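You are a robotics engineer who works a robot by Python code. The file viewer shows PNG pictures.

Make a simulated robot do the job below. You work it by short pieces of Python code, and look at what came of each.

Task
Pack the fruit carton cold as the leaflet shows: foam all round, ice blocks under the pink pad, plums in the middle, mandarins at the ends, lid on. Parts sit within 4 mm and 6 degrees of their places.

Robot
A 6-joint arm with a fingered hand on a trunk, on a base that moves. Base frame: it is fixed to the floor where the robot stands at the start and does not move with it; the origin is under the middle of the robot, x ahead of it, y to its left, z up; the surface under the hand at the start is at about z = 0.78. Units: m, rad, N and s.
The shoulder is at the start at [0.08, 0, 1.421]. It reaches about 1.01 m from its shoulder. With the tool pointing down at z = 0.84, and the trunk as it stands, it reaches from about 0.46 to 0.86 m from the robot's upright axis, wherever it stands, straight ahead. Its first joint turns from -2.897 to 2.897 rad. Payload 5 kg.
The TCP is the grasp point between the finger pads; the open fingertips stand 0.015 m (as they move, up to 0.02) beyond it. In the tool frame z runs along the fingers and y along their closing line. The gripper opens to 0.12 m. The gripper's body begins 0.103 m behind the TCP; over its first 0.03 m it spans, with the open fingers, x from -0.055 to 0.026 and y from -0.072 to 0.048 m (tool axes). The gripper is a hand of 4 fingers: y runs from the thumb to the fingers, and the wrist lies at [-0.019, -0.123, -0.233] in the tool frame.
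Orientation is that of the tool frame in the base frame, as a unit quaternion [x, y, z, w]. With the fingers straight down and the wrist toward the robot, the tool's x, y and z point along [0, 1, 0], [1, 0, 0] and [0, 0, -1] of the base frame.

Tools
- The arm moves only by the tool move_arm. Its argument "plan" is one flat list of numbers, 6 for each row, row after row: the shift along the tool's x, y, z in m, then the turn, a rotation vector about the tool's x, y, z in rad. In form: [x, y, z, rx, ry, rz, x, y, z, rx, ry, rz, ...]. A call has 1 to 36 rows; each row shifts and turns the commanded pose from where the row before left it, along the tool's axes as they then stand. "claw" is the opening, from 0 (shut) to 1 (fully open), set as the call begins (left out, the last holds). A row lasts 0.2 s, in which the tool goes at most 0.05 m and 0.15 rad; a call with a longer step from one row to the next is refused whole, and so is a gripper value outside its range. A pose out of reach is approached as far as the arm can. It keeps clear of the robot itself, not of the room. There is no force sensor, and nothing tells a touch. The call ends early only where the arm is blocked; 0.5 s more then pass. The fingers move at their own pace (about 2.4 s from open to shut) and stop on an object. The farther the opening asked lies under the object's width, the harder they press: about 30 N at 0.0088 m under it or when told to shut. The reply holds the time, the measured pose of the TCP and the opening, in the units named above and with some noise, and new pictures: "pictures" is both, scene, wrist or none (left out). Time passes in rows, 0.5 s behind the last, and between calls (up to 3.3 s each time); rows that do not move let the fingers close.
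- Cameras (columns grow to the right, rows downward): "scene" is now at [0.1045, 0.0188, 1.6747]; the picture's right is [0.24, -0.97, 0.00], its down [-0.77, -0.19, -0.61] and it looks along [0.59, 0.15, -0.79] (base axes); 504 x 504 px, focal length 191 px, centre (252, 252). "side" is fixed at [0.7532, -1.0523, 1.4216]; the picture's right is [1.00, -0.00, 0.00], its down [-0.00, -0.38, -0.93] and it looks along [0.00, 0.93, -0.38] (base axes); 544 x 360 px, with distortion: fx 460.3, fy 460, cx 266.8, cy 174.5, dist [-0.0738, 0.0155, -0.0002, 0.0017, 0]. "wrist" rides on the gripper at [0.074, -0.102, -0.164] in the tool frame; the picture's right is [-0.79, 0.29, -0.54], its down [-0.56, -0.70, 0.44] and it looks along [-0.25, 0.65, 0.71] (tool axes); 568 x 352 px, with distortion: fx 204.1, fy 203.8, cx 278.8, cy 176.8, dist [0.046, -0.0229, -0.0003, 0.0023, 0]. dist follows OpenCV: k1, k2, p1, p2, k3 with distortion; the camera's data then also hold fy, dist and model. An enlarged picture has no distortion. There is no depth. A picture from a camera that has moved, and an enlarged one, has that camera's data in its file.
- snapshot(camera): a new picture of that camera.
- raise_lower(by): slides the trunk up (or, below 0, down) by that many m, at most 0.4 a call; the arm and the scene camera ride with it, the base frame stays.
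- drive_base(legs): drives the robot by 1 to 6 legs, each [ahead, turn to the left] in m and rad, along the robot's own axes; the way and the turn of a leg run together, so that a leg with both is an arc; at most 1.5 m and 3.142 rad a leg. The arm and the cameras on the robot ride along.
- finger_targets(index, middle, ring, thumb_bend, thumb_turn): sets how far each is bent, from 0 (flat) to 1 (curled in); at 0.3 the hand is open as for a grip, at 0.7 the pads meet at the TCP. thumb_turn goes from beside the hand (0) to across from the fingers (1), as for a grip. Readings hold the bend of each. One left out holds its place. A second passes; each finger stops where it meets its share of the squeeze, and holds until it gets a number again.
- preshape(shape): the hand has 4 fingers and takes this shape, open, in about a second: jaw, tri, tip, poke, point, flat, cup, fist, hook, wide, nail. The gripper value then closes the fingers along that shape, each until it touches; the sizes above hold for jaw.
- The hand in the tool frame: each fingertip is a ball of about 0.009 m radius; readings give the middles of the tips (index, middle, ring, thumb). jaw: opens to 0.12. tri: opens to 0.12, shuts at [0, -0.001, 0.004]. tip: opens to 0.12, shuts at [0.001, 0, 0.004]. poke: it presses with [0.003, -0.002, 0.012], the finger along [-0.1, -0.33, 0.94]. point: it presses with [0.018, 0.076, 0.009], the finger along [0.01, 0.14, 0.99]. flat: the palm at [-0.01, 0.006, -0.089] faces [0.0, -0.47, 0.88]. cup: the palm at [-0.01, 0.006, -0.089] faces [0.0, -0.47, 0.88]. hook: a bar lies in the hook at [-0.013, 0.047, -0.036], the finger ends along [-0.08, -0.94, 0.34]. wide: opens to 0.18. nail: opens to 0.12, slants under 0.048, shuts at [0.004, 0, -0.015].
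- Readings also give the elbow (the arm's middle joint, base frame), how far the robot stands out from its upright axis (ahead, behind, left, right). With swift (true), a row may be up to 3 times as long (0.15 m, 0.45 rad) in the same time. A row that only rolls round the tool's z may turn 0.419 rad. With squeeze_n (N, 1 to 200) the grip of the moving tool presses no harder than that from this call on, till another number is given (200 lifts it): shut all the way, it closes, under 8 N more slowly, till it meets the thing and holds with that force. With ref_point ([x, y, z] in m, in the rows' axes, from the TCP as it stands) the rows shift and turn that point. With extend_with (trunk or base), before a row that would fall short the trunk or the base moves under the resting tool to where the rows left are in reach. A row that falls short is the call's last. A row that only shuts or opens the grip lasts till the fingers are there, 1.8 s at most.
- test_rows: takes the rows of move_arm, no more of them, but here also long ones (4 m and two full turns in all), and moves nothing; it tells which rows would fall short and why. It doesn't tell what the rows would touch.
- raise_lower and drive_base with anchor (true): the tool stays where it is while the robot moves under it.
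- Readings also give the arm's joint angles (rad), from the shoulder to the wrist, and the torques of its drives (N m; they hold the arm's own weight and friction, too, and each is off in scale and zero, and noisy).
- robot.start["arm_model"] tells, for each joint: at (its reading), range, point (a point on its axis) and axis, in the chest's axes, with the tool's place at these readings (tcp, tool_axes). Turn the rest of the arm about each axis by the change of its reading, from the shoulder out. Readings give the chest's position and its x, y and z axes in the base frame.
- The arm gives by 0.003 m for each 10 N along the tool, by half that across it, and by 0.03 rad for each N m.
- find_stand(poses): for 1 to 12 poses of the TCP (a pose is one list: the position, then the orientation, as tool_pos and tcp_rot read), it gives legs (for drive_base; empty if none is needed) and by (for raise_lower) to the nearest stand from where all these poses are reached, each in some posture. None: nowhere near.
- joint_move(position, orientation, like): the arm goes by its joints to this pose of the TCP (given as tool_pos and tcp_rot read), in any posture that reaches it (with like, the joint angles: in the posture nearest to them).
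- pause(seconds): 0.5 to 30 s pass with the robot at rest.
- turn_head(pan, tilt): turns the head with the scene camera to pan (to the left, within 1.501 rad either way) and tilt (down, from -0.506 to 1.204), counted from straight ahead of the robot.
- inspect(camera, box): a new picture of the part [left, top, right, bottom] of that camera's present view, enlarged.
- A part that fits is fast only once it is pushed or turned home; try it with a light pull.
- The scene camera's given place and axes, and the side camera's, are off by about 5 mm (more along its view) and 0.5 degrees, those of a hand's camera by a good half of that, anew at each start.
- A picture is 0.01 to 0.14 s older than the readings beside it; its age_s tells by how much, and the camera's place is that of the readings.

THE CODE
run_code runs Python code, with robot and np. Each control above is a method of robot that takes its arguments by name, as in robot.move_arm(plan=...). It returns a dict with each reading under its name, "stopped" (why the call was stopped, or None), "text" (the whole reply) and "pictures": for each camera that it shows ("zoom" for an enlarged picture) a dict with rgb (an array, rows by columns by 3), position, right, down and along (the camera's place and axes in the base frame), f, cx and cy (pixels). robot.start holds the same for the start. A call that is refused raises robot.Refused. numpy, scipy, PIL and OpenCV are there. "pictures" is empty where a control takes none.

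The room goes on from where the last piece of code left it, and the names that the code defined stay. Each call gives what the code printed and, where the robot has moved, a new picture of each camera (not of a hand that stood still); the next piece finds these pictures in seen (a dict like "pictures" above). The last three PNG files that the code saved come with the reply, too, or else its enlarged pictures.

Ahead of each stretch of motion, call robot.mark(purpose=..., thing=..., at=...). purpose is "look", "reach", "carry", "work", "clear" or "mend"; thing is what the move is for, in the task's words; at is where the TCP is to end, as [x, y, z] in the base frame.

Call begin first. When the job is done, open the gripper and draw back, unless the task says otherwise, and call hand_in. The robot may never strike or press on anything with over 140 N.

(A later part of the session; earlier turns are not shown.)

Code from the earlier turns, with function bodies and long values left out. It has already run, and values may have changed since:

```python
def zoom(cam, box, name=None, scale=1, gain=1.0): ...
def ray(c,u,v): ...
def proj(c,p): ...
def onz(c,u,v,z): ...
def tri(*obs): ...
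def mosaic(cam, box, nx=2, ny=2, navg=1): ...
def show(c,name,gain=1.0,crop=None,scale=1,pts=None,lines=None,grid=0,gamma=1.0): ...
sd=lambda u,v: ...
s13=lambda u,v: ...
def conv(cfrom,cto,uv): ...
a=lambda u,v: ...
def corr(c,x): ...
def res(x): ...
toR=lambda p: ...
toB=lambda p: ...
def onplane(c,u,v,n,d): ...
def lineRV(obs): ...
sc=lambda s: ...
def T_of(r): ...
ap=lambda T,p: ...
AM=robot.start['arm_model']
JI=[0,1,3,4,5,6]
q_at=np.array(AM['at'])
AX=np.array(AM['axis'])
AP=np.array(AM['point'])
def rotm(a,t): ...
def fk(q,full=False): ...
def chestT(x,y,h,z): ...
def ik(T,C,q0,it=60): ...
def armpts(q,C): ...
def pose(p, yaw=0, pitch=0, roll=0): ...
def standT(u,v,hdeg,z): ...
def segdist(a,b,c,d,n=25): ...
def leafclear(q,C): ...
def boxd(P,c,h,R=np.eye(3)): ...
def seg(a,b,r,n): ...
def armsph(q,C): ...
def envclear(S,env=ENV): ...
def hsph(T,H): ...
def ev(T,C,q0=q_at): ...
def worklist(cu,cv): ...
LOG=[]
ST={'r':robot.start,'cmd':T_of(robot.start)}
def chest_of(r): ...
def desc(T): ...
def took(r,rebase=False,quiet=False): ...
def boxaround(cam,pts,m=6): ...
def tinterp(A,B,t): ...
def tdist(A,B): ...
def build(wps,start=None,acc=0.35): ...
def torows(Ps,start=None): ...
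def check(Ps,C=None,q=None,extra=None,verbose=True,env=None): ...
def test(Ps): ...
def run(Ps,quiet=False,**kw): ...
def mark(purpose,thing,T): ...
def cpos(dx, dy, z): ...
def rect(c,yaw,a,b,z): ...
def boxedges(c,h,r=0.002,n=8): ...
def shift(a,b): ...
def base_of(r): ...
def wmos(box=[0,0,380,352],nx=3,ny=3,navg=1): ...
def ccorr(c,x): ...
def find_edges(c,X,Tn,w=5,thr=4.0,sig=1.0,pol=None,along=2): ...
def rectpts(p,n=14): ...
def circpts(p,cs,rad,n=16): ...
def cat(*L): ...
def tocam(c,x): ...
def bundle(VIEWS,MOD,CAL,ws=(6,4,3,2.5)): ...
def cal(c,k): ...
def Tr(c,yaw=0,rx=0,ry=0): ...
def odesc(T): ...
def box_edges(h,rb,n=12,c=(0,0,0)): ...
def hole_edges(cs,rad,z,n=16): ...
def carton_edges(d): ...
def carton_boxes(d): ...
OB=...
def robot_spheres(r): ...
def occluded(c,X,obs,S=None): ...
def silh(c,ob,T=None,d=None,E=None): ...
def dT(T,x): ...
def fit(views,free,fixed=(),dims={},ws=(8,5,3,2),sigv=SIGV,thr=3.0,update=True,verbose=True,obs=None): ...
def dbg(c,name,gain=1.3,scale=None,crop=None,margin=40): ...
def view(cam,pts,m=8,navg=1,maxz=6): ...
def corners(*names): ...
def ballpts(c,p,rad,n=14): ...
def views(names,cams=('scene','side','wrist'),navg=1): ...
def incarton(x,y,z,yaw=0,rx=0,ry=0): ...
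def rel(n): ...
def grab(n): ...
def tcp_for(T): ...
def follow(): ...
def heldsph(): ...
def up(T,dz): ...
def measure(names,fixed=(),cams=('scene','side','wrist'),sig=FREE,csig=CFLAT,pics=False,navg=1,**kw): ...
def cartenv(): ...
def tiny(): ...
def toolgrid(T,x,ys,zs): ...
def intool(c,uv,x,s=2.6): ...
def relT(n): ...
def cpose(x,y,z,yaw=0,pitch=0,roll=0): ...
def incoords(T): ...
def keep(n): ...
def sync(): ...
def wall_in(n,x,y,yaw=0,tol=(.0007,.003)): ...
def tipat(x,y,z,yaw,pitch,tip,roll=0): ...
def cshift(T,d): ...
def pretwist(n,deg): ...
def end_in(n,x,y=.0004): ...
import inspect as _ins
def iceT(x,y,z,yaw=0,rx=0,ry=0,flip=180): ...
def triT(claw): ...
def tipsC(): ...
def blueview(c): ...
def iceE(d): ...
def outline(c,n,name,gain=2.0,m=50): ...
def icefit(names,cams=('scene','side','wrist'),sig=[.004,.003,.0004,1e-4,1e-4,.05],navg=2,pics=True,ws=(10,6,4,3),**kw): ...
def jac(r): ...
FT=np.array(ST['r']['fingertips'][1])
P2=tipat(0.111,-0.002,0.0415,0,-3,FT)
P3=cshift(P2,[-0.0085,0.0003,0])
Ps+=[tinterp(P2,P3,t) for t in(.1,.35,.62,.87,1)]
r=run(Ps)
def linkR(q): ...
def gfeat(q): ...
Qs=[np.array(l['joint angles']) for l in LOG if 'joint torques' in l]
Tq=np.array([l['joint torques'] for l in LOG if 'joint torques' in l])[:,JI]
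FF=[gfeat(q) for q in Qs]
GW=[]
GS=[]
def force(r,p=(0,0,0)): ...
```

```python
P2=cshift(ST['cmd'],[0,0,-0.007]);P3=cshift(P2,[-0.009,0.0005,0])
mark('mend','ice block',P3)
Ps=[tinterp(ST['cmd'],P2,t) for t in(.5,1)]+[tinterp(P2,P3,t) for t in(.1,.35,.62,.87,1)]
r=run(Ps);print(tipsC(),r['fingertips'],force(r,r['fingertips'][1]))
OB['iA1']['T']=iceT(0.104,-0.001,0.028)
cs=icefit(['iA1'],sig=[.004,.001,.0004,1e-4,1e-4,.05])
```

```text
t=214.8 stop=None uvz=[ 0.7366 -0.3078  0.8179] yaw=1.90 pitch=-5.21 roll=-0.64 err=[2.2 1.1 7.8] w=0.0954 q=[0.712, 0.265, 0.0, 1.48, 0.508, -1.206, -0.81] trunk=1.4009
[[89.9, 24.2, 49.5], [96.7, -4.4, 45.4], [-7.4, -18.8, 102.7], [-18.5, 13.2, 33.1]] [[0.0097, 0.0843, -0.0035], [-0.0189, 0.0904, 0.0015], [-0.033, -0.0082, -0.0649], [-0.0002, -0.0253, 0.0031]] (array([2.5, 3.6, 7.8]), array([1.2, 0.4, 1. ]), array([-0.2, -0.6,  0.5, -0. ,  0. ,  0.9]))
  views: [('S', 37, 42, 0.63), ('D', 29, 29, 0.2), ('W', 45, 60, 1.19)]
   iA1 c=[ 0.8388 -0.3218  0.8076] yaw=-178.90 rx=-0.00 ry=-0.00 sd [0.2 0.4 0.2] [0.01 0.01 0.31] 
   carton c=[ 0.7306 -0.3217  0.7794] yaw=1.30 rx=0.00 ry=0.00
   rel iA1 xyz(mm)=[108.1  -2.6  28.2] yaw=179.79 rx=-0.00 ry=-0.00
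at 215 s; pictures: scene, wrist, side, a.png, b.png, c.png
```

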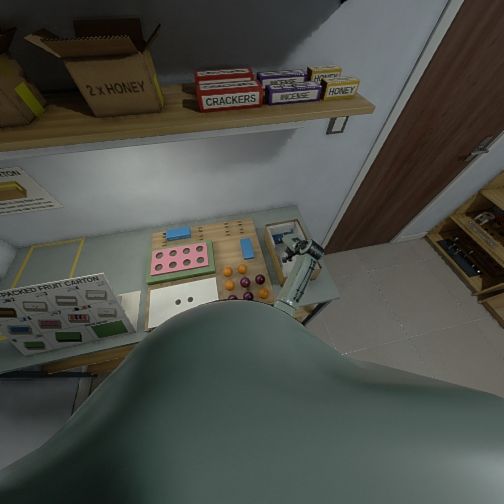

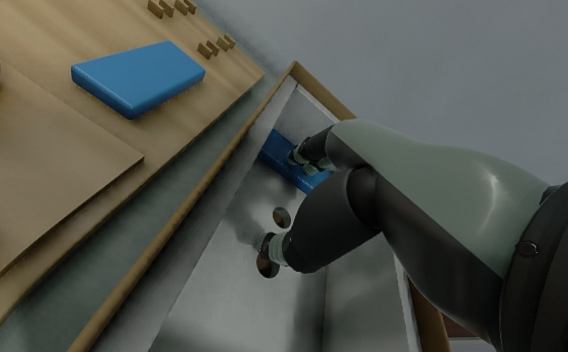

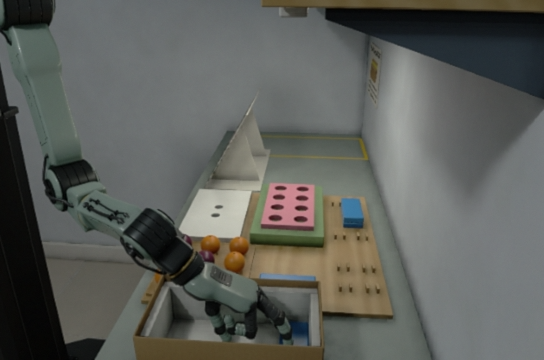

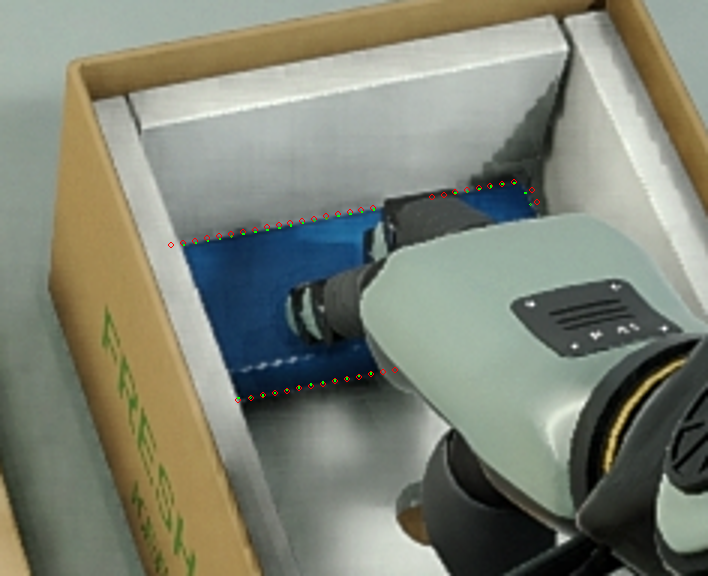

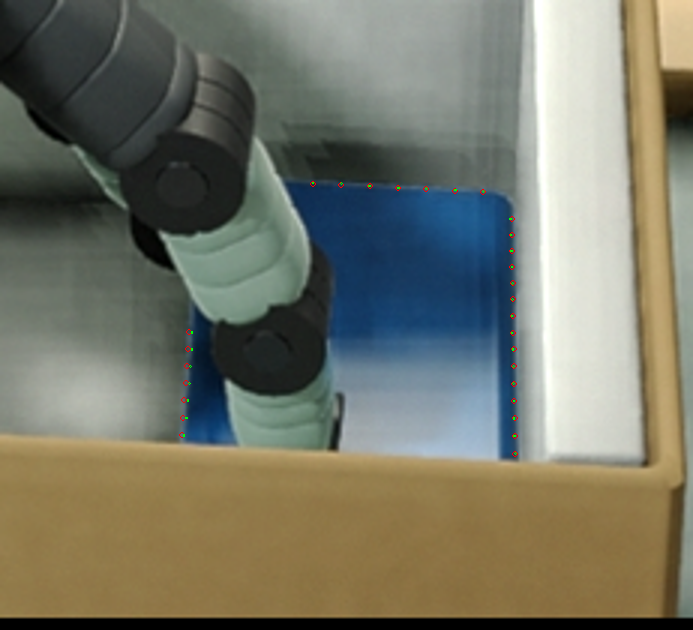

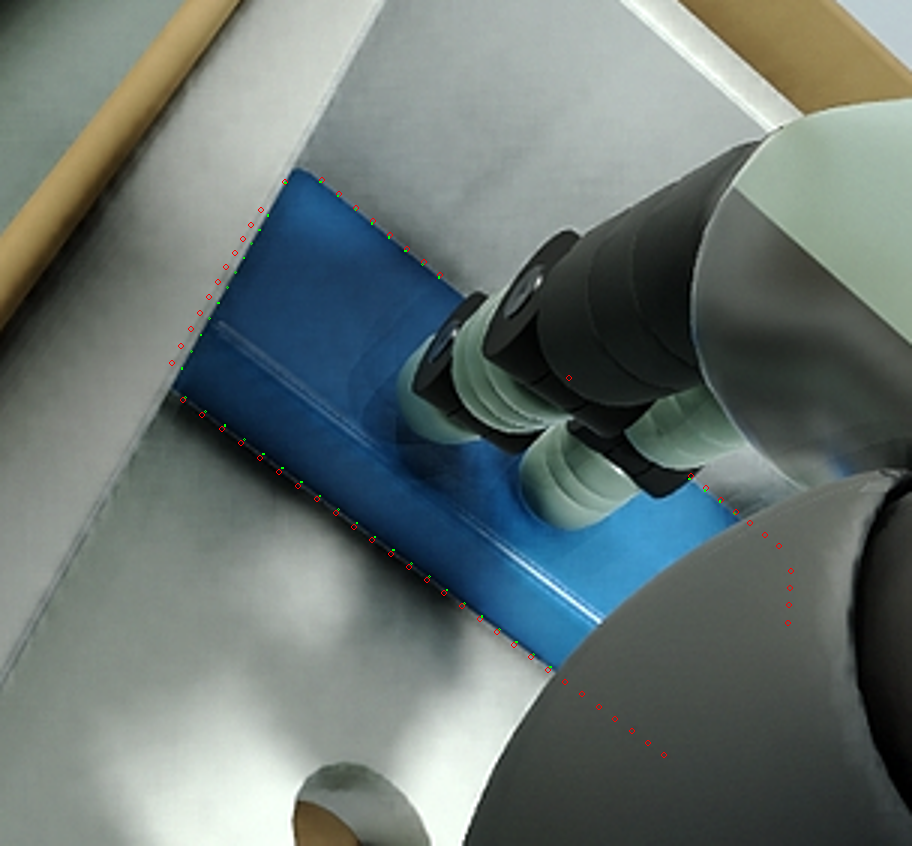

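```python
P3=cshift(ST['cmd'],[-0.012,0.004,-0.001])
mark('mend','ice block',P3)
Ps=[tinterp(ST['cmd'],P3,t) for t in(.15,.38,.62,.85,1)]
r=run(Ps);print(tipsC(),r['fingertips'],force(r,r['fingertips'][1]))
OB['iA1']['T']=iceT(0.105,-0.002,0.028)
cs=icefit(['iA1'],sig=[.004,.001,.0004,1e-4,1e-4,.05])
```

```text
t=216.3 stop=None uvz=[ 0.7256 -0.3057  0.8168] yaw=1.73 pitch=-4.89 roll=-0.65 err=[ 3.3 -0.5  7.7] w=0.0938 q=[0.723, 0.239, 0.0, 1.515, 0.504, -1.22, -0.81] trunk=1.4009
[[78.9, 26.6, 48.0], [86.7, -2.8, 45.2], [-18.2, -16.2, 101.7], [-27.7, 15.5, 32.6]] [[0.0097, 0.0843, -0.0035], [-0.0197, 0.0916, 0.0002], [-0.033, -0.0082, -0.0649], [-0.0005, -0.0233, 0.0028]] (array([ 4.5, -0.1,  8.9]), array([1.2, 0.4, 1. ]), array([ 0.1, -0.3, -0. ,  0.1,  0.1,  0.1]))
  views: [('S', 46, 47, 0.38), ('D', 23, 23, 0.16), ('W', 42, 56, 1.64)]
   iA1 c=[ 0.8348 -0.3256  0.8076] yaw=-179.13 rx=-0.00 ry=-0.00 sd [0.2 0.3 0.2] [0.01 0.01 0.27] 
   carton c=[ 0.7304 -0.3218  0.7795] yaw=1.24 rx=0.00 ry=0.00
   rel iA1 xyz(mm)=[104.3  -6.   28.1] yaw=179.63 rx=0.00 ry=-0.00
at 216 s; pictures: scene, wrist, side, a.png, b.png, c.png
```

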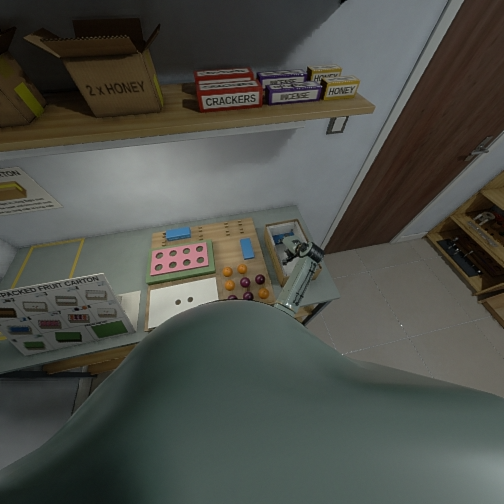

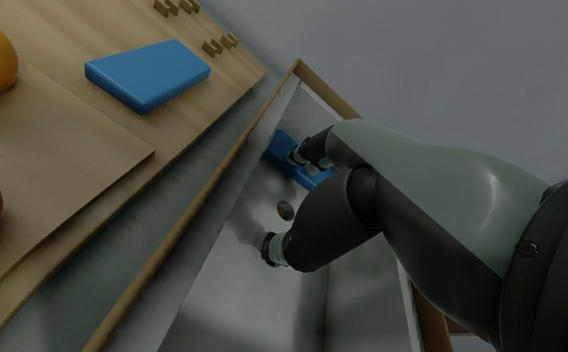

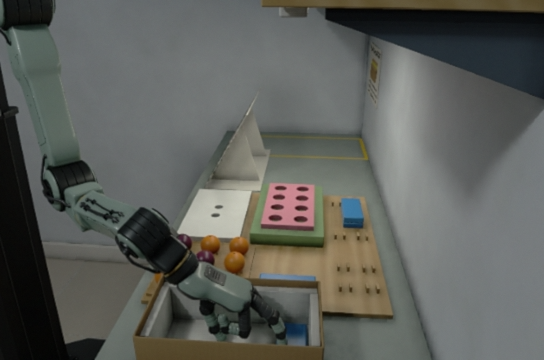

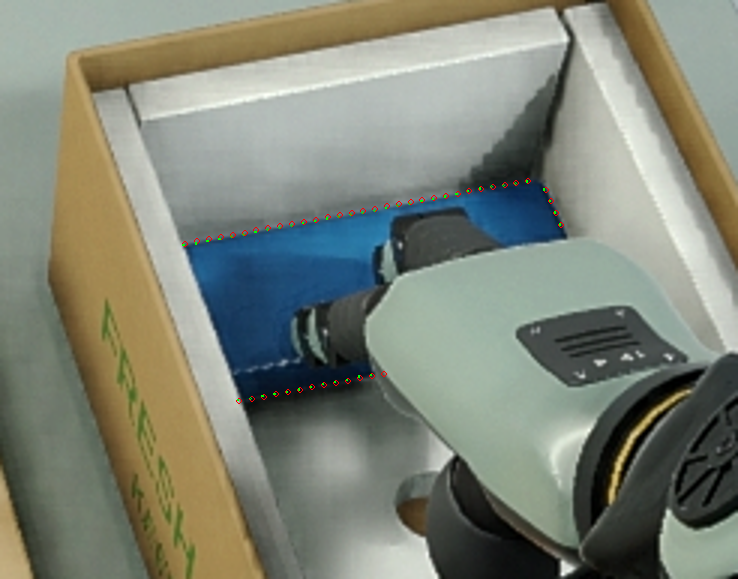

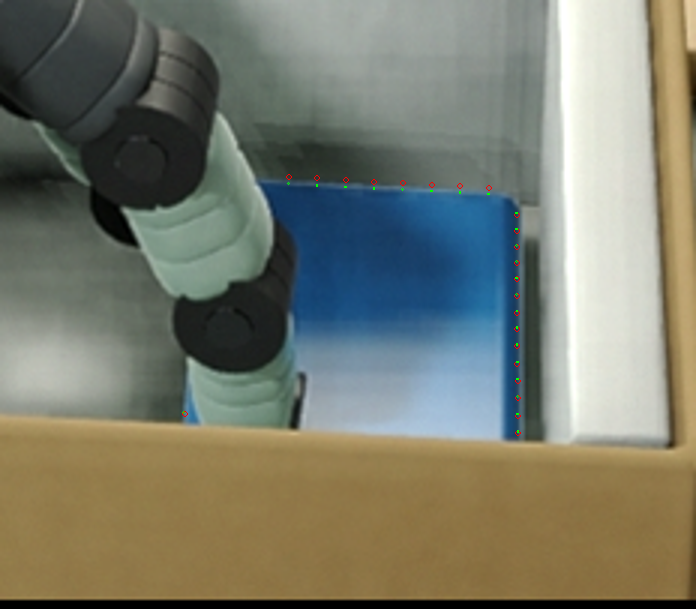

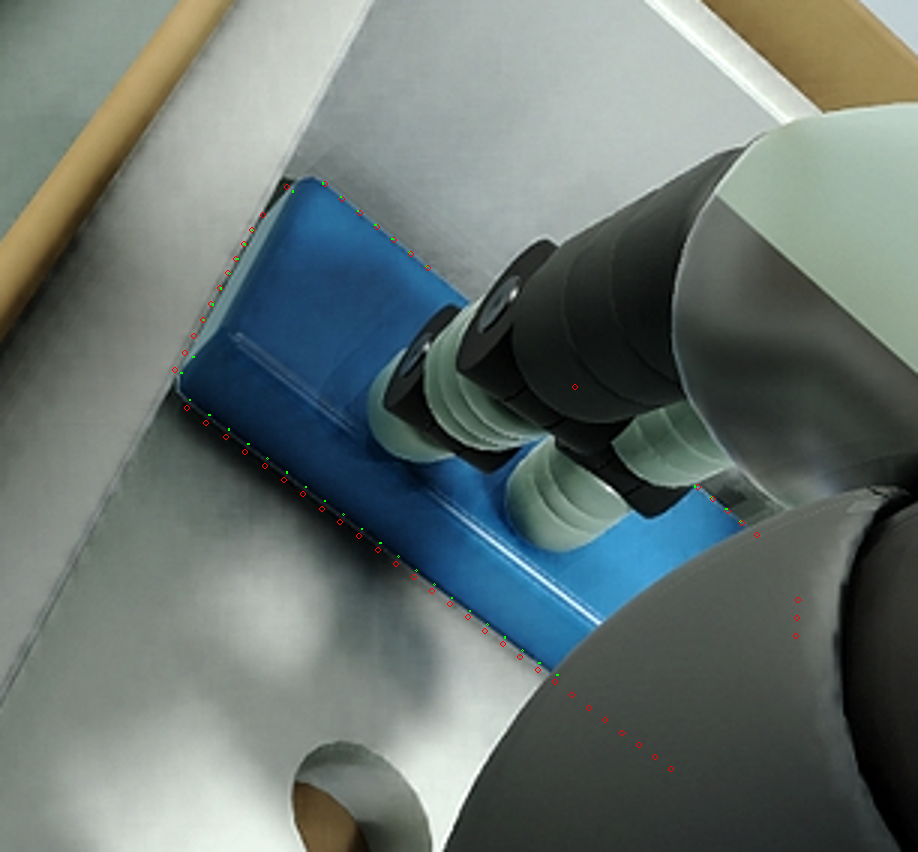

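```python
P3=cshift(ST['cmd'],[-0.004,0.011,0])
mark('mend','ice block',P3)
Ps=[tinterp(ST['cmd'],P3,t) for t in(.15,.38,.62,.85,1)]
r=run(Ps);print(tipsC(),r['fingertips'],force(r,r['fingertips'][1]))
OB['iA1']['T']=iceT(0.102,-0.003,0.028)
cs=icefit(['iA1'],sig=[.004,.003,.0004,1e-4,1e-4,.05])
```

```text
t=217.8 stop=None uvz=[ 0.7204 -0.2957  0.8158] yaw=0.92 pitch=-4.57 roll=-0.62 err=[ 2.3 -1.5  6.7] w=0.0944 q=[0.71, 0.211, 0.0, 1.557, 0.489, -1.225, -0.78] trunk=1.3991
[[74.4, 35.6, 46.4], [82.2, 9.8, 45.1], [-23.0, -5.9, 100.7], [-33.8, 26.9, 31.9]] [[0.0097, 0.0843, -0.0035], [-0.016, 0.0921, -0.0013], [-0.033, -0.0082, -0.0649], [0.0005, -0.0247, 0.0024]] (array([ 0.9, -2.5,  9.3]), array([1.2, 0.4, 1.1]), array([ 0.4, -0.7, -0.2,  0.1,  0.6, -1.9]))
  views: [('S', 42, 46, 0.3), ('D', 24, 25, 0.13), ('W', 24, 33, 1.54)]
   iA1 c=[ 0.835  -0.3262  0.8073] yaw=-179.03 rx=-0.00 ry=-0.00 sd [0.2 0.5 0.2] [0.01 0.01 0.28] 
   carton c=[ 0.7304 -0.3217  0.7795] yaw=1.23 rx=0.00 ry=0.00
   rel iA1 xyz(mm)=[104.4  -6.7  27.8] yaw=179.74 rx=0.00 ry=-0.00
at 218 s; pictures: scene, wrist, side, a.png, b.png, c.png
```

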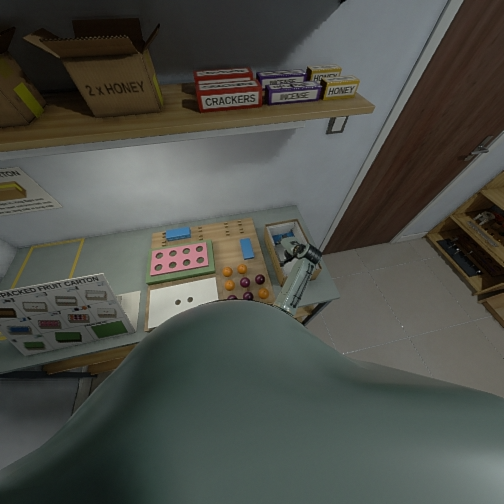

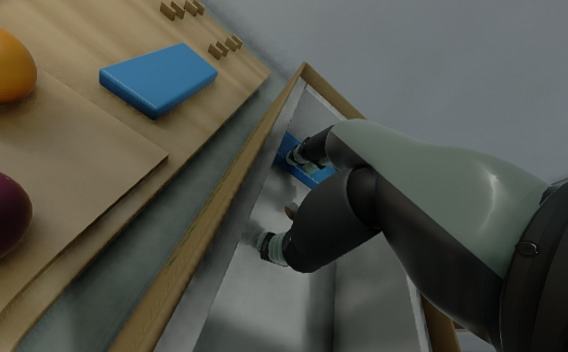

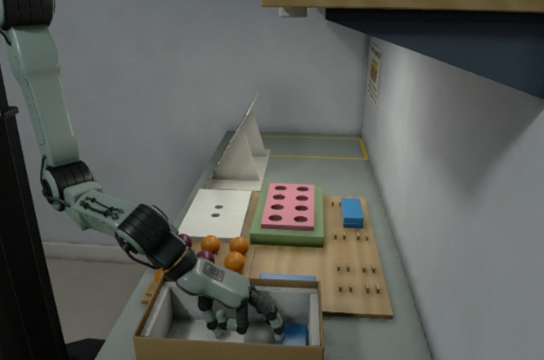

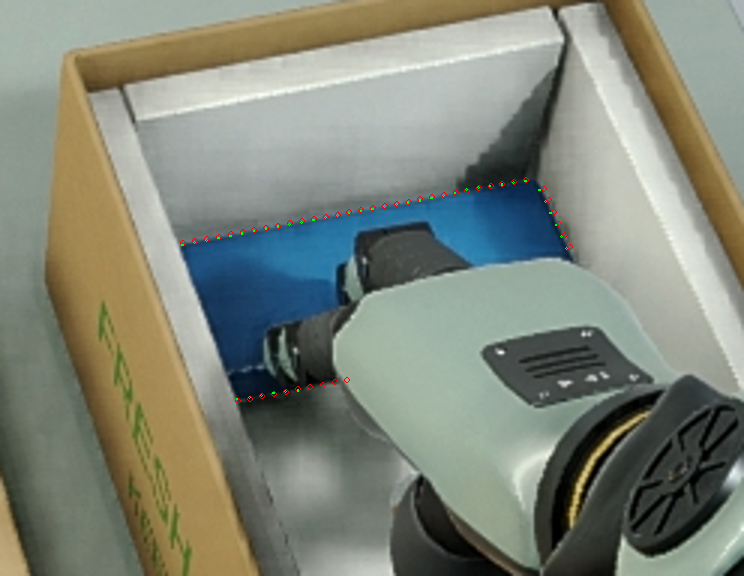

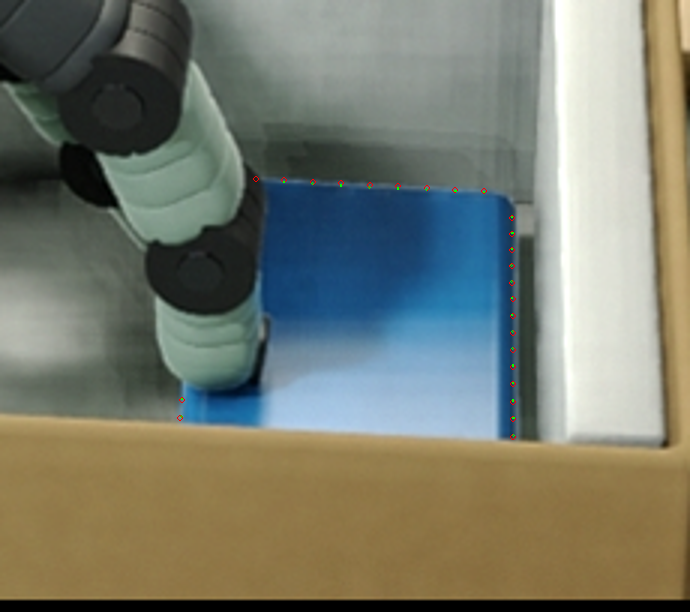

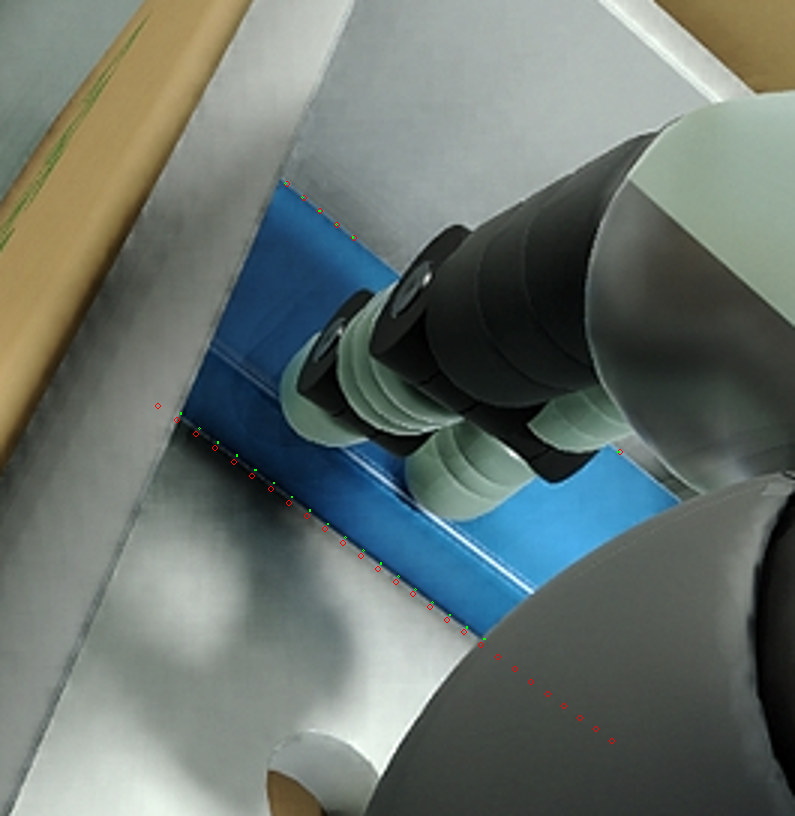

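```python
def force2(r,cols):
    q=np.array(r['joint angles']);C=chest_of(r);Tc,pts,axs=fk(q,True);J=[]
    for p,d in cols:
        P=ap(Tc,np.array(p,float));J.append(np.cross(axs,P-pts)@C[:3,:3].T@OB['carton']['T'][:3,:3]@np.array(d,float))
    J=np.array(J).T;e=np.array(r['joint torques'])[JI]-np.array([f@x for f,x in zip(gfeat(q),GW)])
    Wt=1/np.array(GS);Jw=-J*Wt[:,None];F=np.linalg.lstsq(Jw,e*Wt,rcond=None)[0]
    return F.round(1),np.sqrt(np.diag(np.linalg.inv(Jw.T@Jw))).round(1),(e*Wt-Jw@F).round(1)
for l in LOG[-4:]:
    f=np.array(l['fingertips'][1])+[0,0,.009];t=np.array(l['fingertips'][3])+[0,0,.01]
    print(l['clock'],force2(l,[(f,[1,0,0]),(f,[0,1,0]),(f,[0,0,1]),(t,[0,0,1])]),l['bend'])
c=cal(mosaic('wrist',[245,220,300,275],1,1,4),'W');show(c,'a.png',2.0,scale=2)
c=view('side',ap(OB['carton']['T'],[[-0.05,.02,.02],[.11,.02,.07]]),m=8,navg=4);show(c,'b.png',1.8,scale=2.2)
c=cal(mosaic('wrist',[275,135,335,195],1,1,4),'W');show(c,'c.png',2.0,scale=2)
```

```text
212.9 (array([ 1.4, -1.1,  4.5, -2.4]), array([1.4, 0.4, 3. , 3.4]), array([ 0. , -0.5,  0.2,  0.1,  0.1,  0.6])) [0.2, 0.22, 0.95, 0.6, 1.0]
214.8 (array([ 2.2,  3.6,  8.7, -1.3]), array([1.4, 0.4, 2.7, 3.1]), array([ 0. , -0.9,  0.4,  0.1,  0.2,  0.9])) [0.2, 0.19, 0.95, 0.6, 1.0]
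216.3 (array([ 4.7, -0.1,  8. ,  1. ]), array([1.4, 0.4, 2.8, 3.1]), array([ 0.1, -0.2, -0. ,  0.1,  0. ,  0.3])) [0.2, 0.19, 0.95, 0.6, 1.0]
217.8 (array([ 2.3, -2.6,  4.2,  6.3]), array([1.4, 0.4, 2.8, 3.2]), array([-0.4,  0.4,  0.3, -0.3, -0. , -1. ])) [0.2, 0.19, 0.95, 0.6, 1.0]
at 218 s; pictures: a.png, b.png, c.png
```

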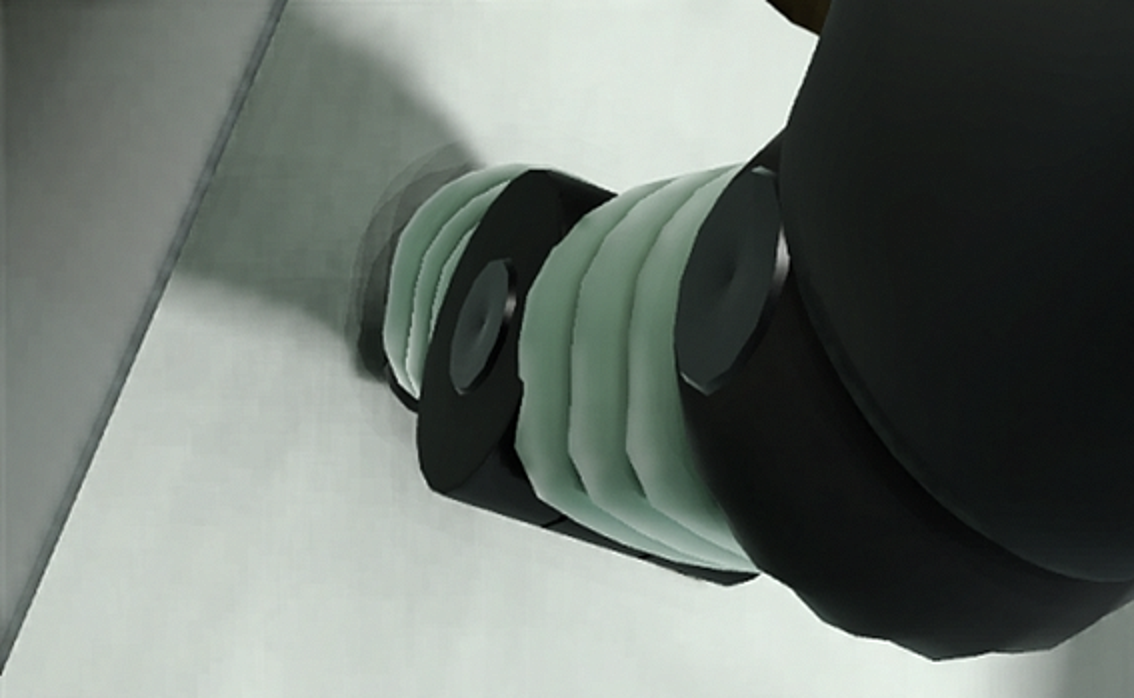

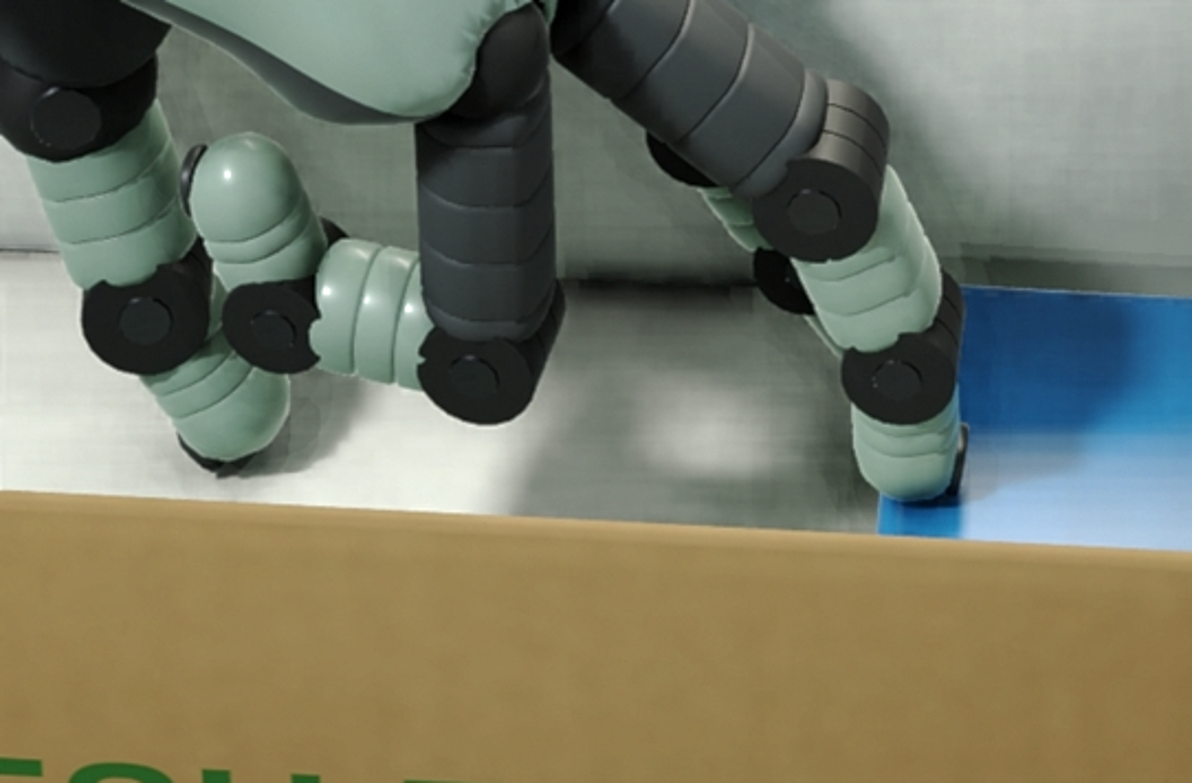

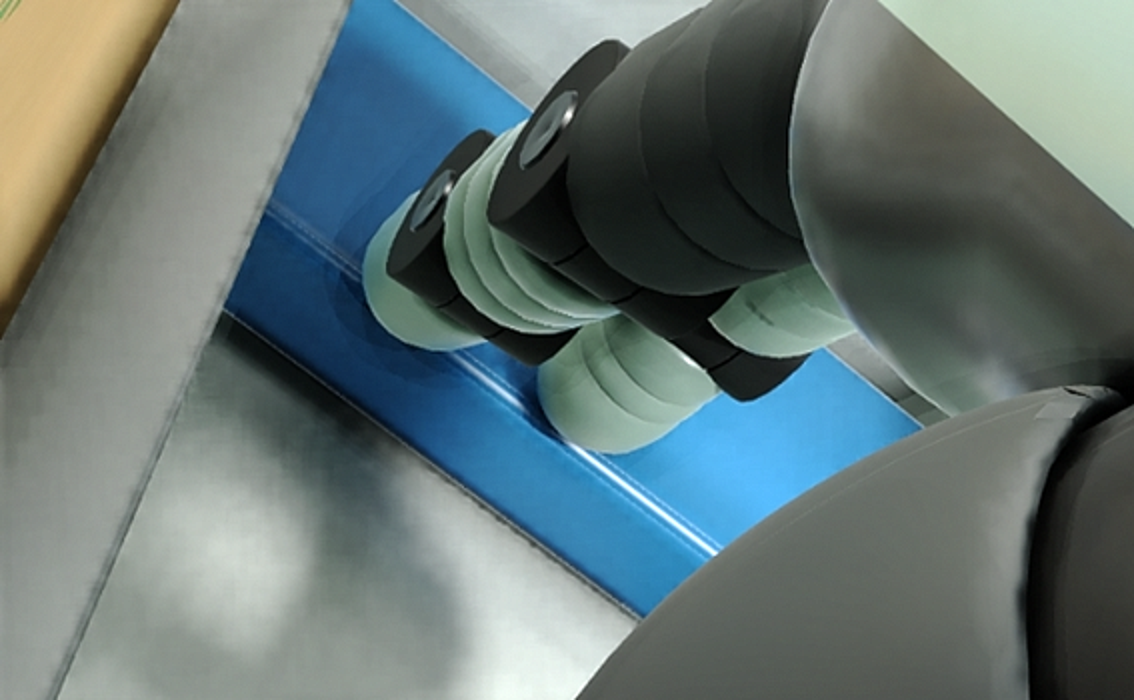

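```python
FT=np.array([-0.0136,0.0895,0.0009])
P0_=cshift(ST['cmd'],[0,-0.001,0.016])
P1=tipat(0.110,-0.0085,0.0505,0,0,FT);P2a=tipat(0.110,-0.0085,0.043,0,0,FT);P2=tipat(0.1085,-0.004,0.0325,0,0,FT);P3=cshift(P2,[-0.007,0.011,0])
mark('mend','ice block',P3)
Ps=build([(P0_,0.004,0.015),(P1,0.003,0.02),(P2a,0.002,0.008),(P2,0.002,0.006),(P3,0,0.004)]);check(Ps)
r=run(Ps);print(tipsC(),r['fingertips'],force(r,r['fingertips'][1]))
OB['iA1']['T']=iceT(0.102,-0.004,0.028)
cs=icefit(['iA1'],sig=[.004,.003,.0004,1e-4,1e-4,.05])
```

```text
rows=10 ikerr=0.0000 elbow=[1.40,1.56] wrist=-1.29 j7=[-0.77,-0.73] sh=0.22 {'cw0': 0.06, 'cw2': 0.044, 'cw3': 0.04}
t=220.3 stop=None uvz=[ 0.745  -0.3028  0.8209] yaw=1.00 pitch=-2.38 roll=-0.80 err=[ 3. -2.  8.] w=0.0955 q=[0.674, 0.288, 0.0, 1.478, 0.44, -1.234, -0.738] trunk=1.4007
[[99.1, 28.0, 48.3], [103.4, 3.9, 44.4], [3.9, -13.5, 106.3], [-9.9, 18.8, 37.4]] [[0.0097, 0.0843, -0.0035], [-0.0143, 0.0885, 0.0009], [-0.033, -0.0082, -0.0649], [0.0002, -0.025, 0.003]] (array([ 4. , -0.8, 10. ]), array([1.2, 0.4, 1.1]), array([-0.6, -0.4,  0.9, -0.3,  0. ,  0.2]))
  views: [('S', 21, 23, 0.3), ('D', 31, 33, 0.52), ('W', 40, 51, 0.32)]
   iA1 c=[ 0.8354 -0.3279  0.8077] yaw=-178.87 rx=-0.00 ry=-0.00 sd [0.3 0.2 0.2] [0.01 0.01 0.37] 
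   carton c=[ 0.7304 -0.3215  0.7794] yaw=1.24 rx=0.00 ry=0.00
   rel iA1 xyz(mm)=[104.8  -8.7  28.3] yaw=179.88 rx=-0.00 ry=-0.00
at 220 s; pictures: scene, wrist, side, a.png, b.png, c.png
```

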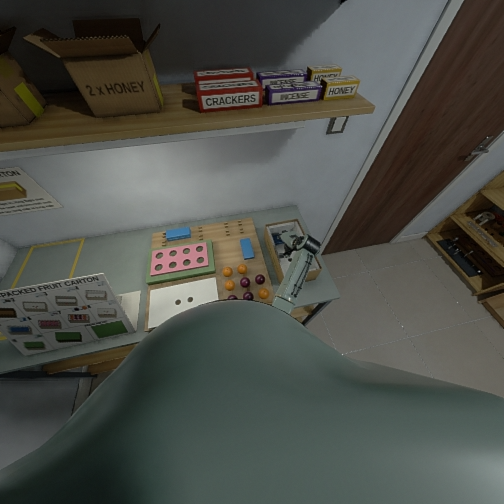

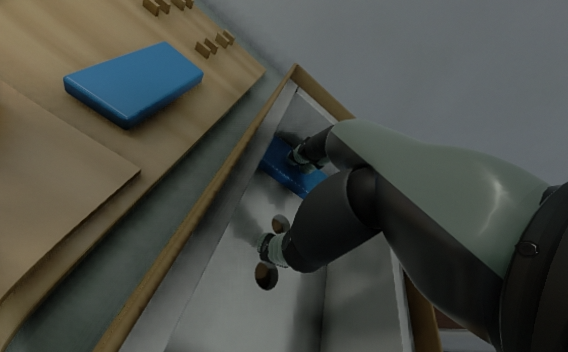

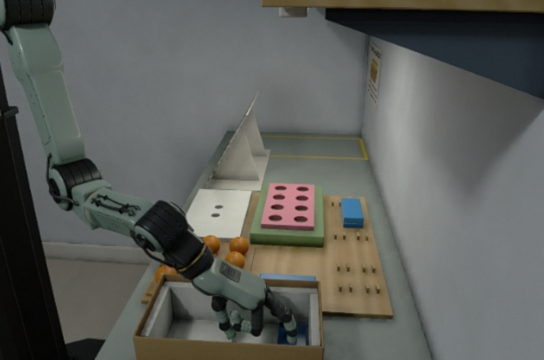

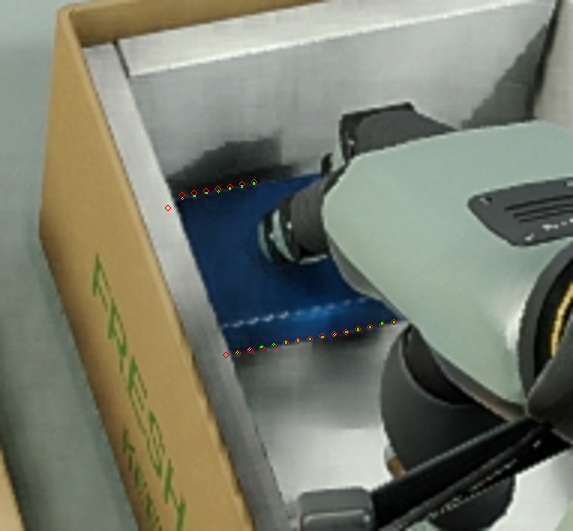

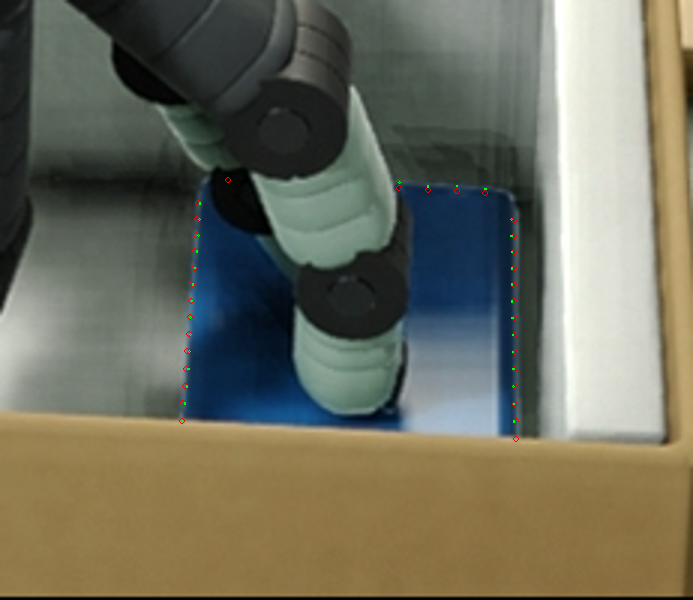

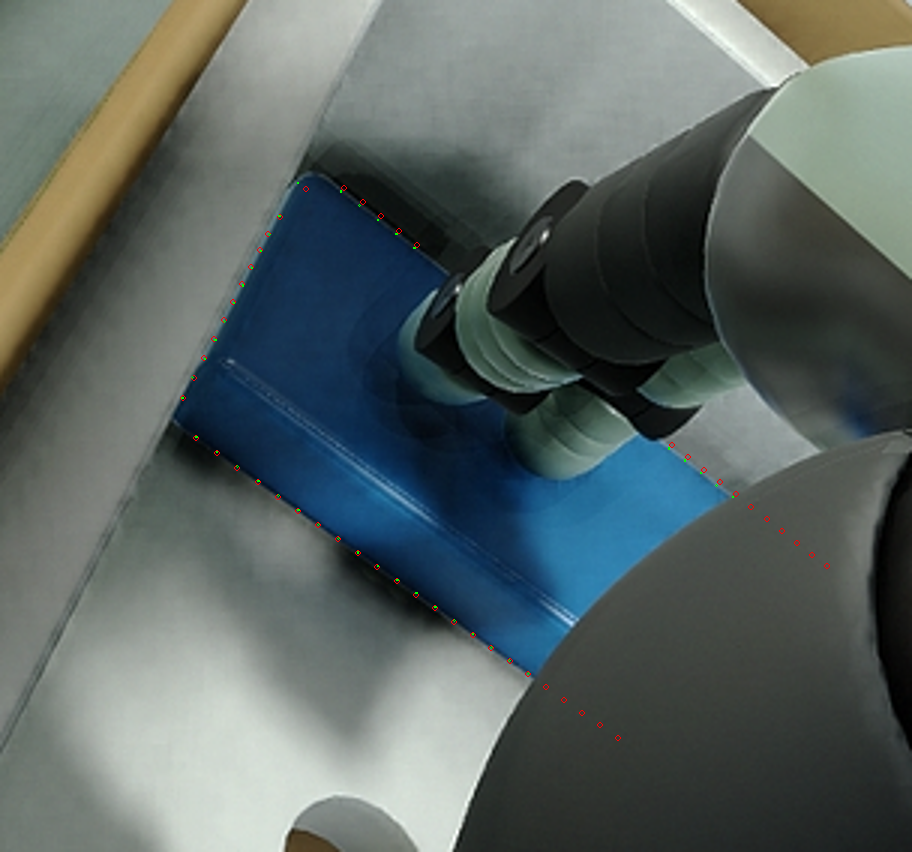

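```python
OB['iA1']['T']=iceT(0.1046,-0.0068,0.028)
Fc=incoords(ST['cmd']@np.block([[np.eye(3),FT[:,None]],[np.zeros((1,3)),np.ones((1,1))]]));print(Fc)
P2=tipat(Fc[0]+0.002,Fc[1],Fc[2]-0.002,0,-14,FT);P3=cshift(P2,[-0.005,0.008,0])
mark('mend','ice block',P3)
r=took(robot.finger_targets(thumb_bend=0.95));print(tipsC(),r['fingertips'],r['bend'])
Ps=build([(P2,0.002,0.02),(P3,0,0.003)]);check(Ps)
th=np.array(r['fingertips'][3]);print('thumb at end',ap(np.linalg.inv(OB['carton']['T'])@P3,th))
c=view('side',ap(OB['carton']['T'],[[-0.05,.02,.02],[.11,.02,.09]]),m=12,navg=1);show(c,'b.png',1.8,scale=2)
```

```text
[0.1015 0.0067 0.0326]
t=221.6 stop=None uvz=[ 0.7442 -0.3032  0.822 ] yaw=0.99 pitch=-2.29 roll=-0.56 err=[ 2.2 -2.4  9.1] w=0.0398 q=[0.675, 0.29, 0.0, 1.478, 0.44, -1.237, -0.738] trunk=1.4001
[[98.3, 27.3, 49.4], [104.8, 4.7, 45.5], [3.3, -14.4, 107.5], [50.4, 31.3, 74.2]] [[0.0097, 0.0843, -0.0035], [-0.0128, 0.0907, 0.0009], [-0.033, -0.0082, -0.0649], [0.0132, 0.0374, -0.0302]] [0.2, 0.2, 0.95, 0.94, 0.98]
rows=8 ikerr=0.0000 elbow=[1.40,1.44] wrist=-1.22 j7=[-0.96,-0.75] sh=0.19 {'parts': 0.062, 'cw0': 0.017, 'cw2': 0.053, 'cw3': 0.013}
thumb at end [0.0404 0.0415 0.0482]
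at 222 s; pictures: scene, wrist, side, b.png
```

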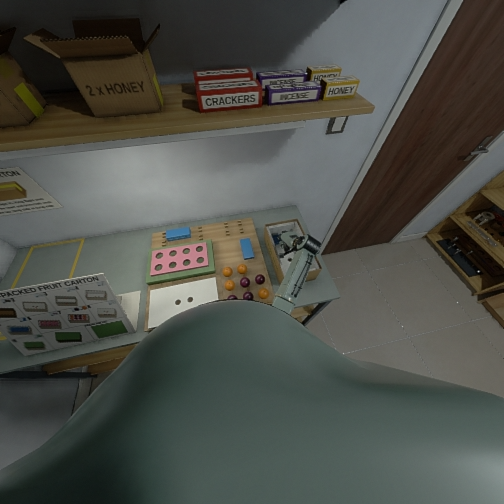

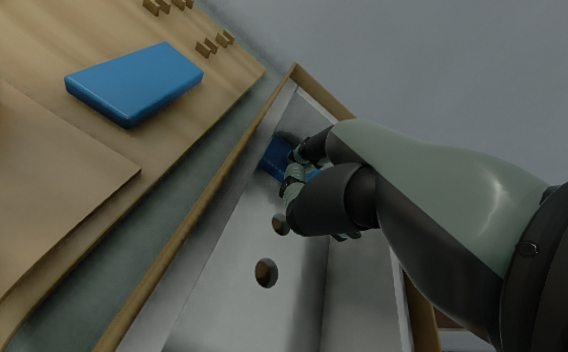

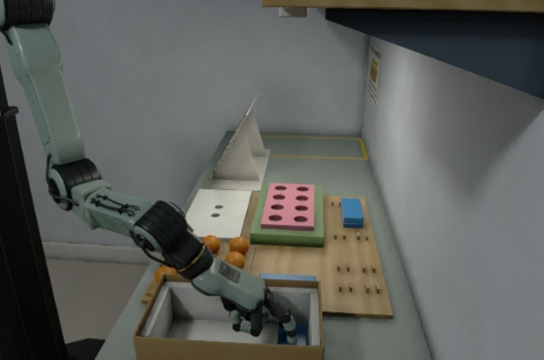

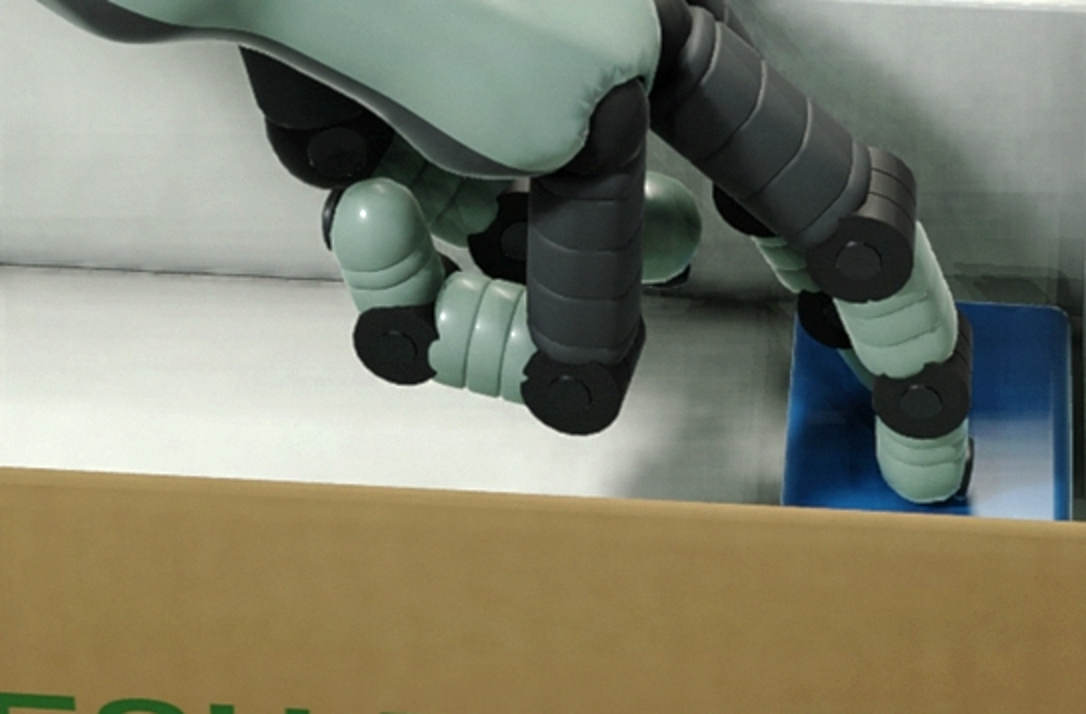

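```python
r=run(Ps);print(tipsC(),r['fingertips'],force(r,r['fingertips'][1]))
OB['iA1']['T']=iceT(0.103,-0.004,0.028)
cs=icefit(['iA1'],cams=('scene','side'),sig=[.004,.003,.0004,1e-4,1e-4,.05])
```

```text
t=223.7 stop=None uvz=[ 0.7436 -0.2957  0.7961] yaw=0.64 pitch=-16.04 roll=-0.20 err=[ 2.4 -2.9  6.9] w=0.041 q=[0.737, 0.178, 0.0, 1.45, 0.71, -0.993, -0.96] trunk=1.3995
[[96.4, 35.0, 45.0], [101.7, 12.5, 42.9], [-12.5, -7.1, 77.0], [41.7, 32.3, 56.7]] [[0.0104, 0.0872, -0.0044], [-0.012, 0.0919, -0.0008], [-0.033, -0.0082, -0.0649], [0.0071, 0.0378, -0.0307]] (array([ 3.8, -4.8,  7.9]), array([1.4, 0.4, 0.9]), array([-0.3,  0.4,  0.7, -0.4, -0.3,  0.5]))
  views: [('S', 35, 38, 0.43), ('D', 33, 33, 0.26)]
   iA1 c=[ 0.8333 -0.3153  0.8069] yaw=-178.30 rx=-0.00 ry=-0.00 sd [0.2 0.4 0.3] [0.01 0.01 0.32] 
   carton c=[ 0.7307 -0.3212  0.7793] yaw=1.28 rx=0.00 ry=0.00
   rel iA1 xyz(mm)=[102.7   3.6  27.6] yaw=-179.59 rx=0.00 ry=-0.00
at 224 s; pictures: scene, wrist, side, a.png, b.png
```

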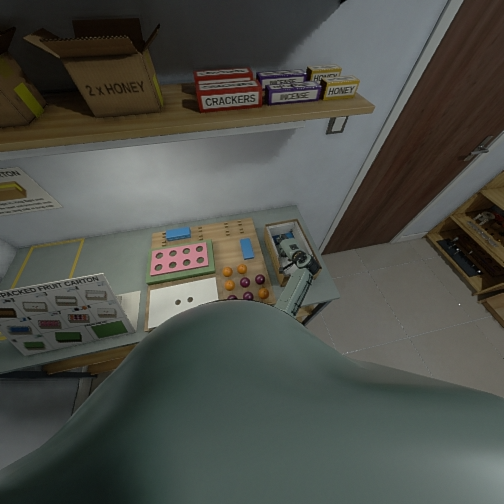

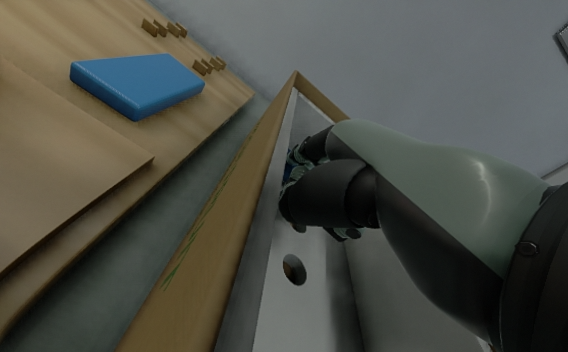

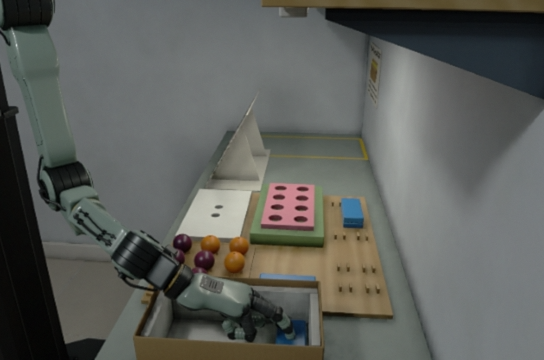

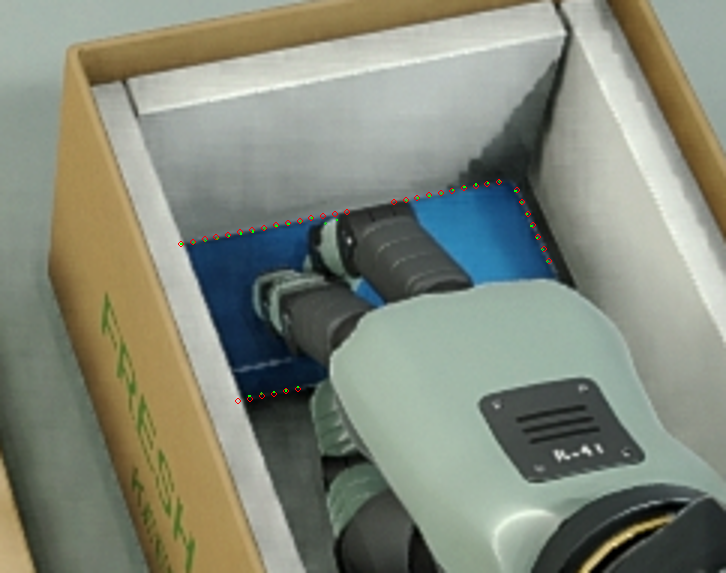

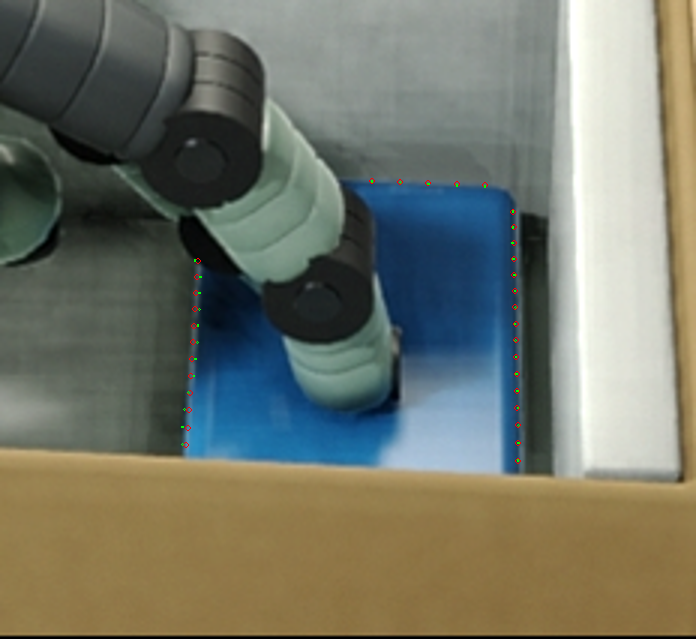

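```python
P2=cshift(ST['cmd'],[0,-0.004,0]);P3=cshift(P2,[-0.0028,-0.0028,0])
mark('mend','ice block',P3)
Ps=[tinterp(ST['cmd'],P2,.5),P2,tinterp(P2,P3,.6),P3]
r=run(Ps);print(tipsC(),r['fingertips'],force(r,r['fingertips'][1]))
OB['iA1']['T']=iceT(0.101,0.001,0.028)
cs=icefit(['iA1'],cams=('scene','side'),sig=[.004,.003,.0004,1e-4,1e-4,.05])
```

```text
t=225.2 stop=None uvz=[ 0.742  -0.3014  0.7994] yaw=1.14 pitch=-16.20 roll=-0.27 err=[ 3.3 -1.7 10.2] w=0.0419 q=[0.752, 0.187, 0.0, 1.44, 0.728, -1.007, -0.986] trunk=1.3995
[[92.9, 29.2, 47.9], [100.0, 9.5, 46.1], [-14.4, -13.1, 80.3], [37.0, 24.6, 56.6]] [[0.0099, 0.0857, -0.0041], [-0.0098, 0.092, -0.0003], [-0.033, -0.0082, -0.0649], [0.005, 0.0344, -0.028]] (array([ 3.6, -0.9, 10. ]), array([1.4, 0.4, 0.9]), array([-0.4, -1. ,  0.7, -0.1,  0.3,  0.4]))
  views: [('S', 38, 41, 0.27), ('D', 33, 34, 0.33)]
   iA1 c=[ 0.8326 -0.3191  0.8068] yaw=-178.22 rx=-0.00 ry=-0.00 sd [0.2 0.4 0.3] [0.01 0.01 0.32] 
   carton c=[ 0.7305 -0.3215  0.7794] yaw=1.32 rx=0.00 ry=0.00
   rel iA1 xyz(mm)=[102.1   0.1  27.4] yaw=-179.54 rx=0.00 ry=-0.00
at 225 s; pictures: scene, wrist, side, a.png, b.png
```

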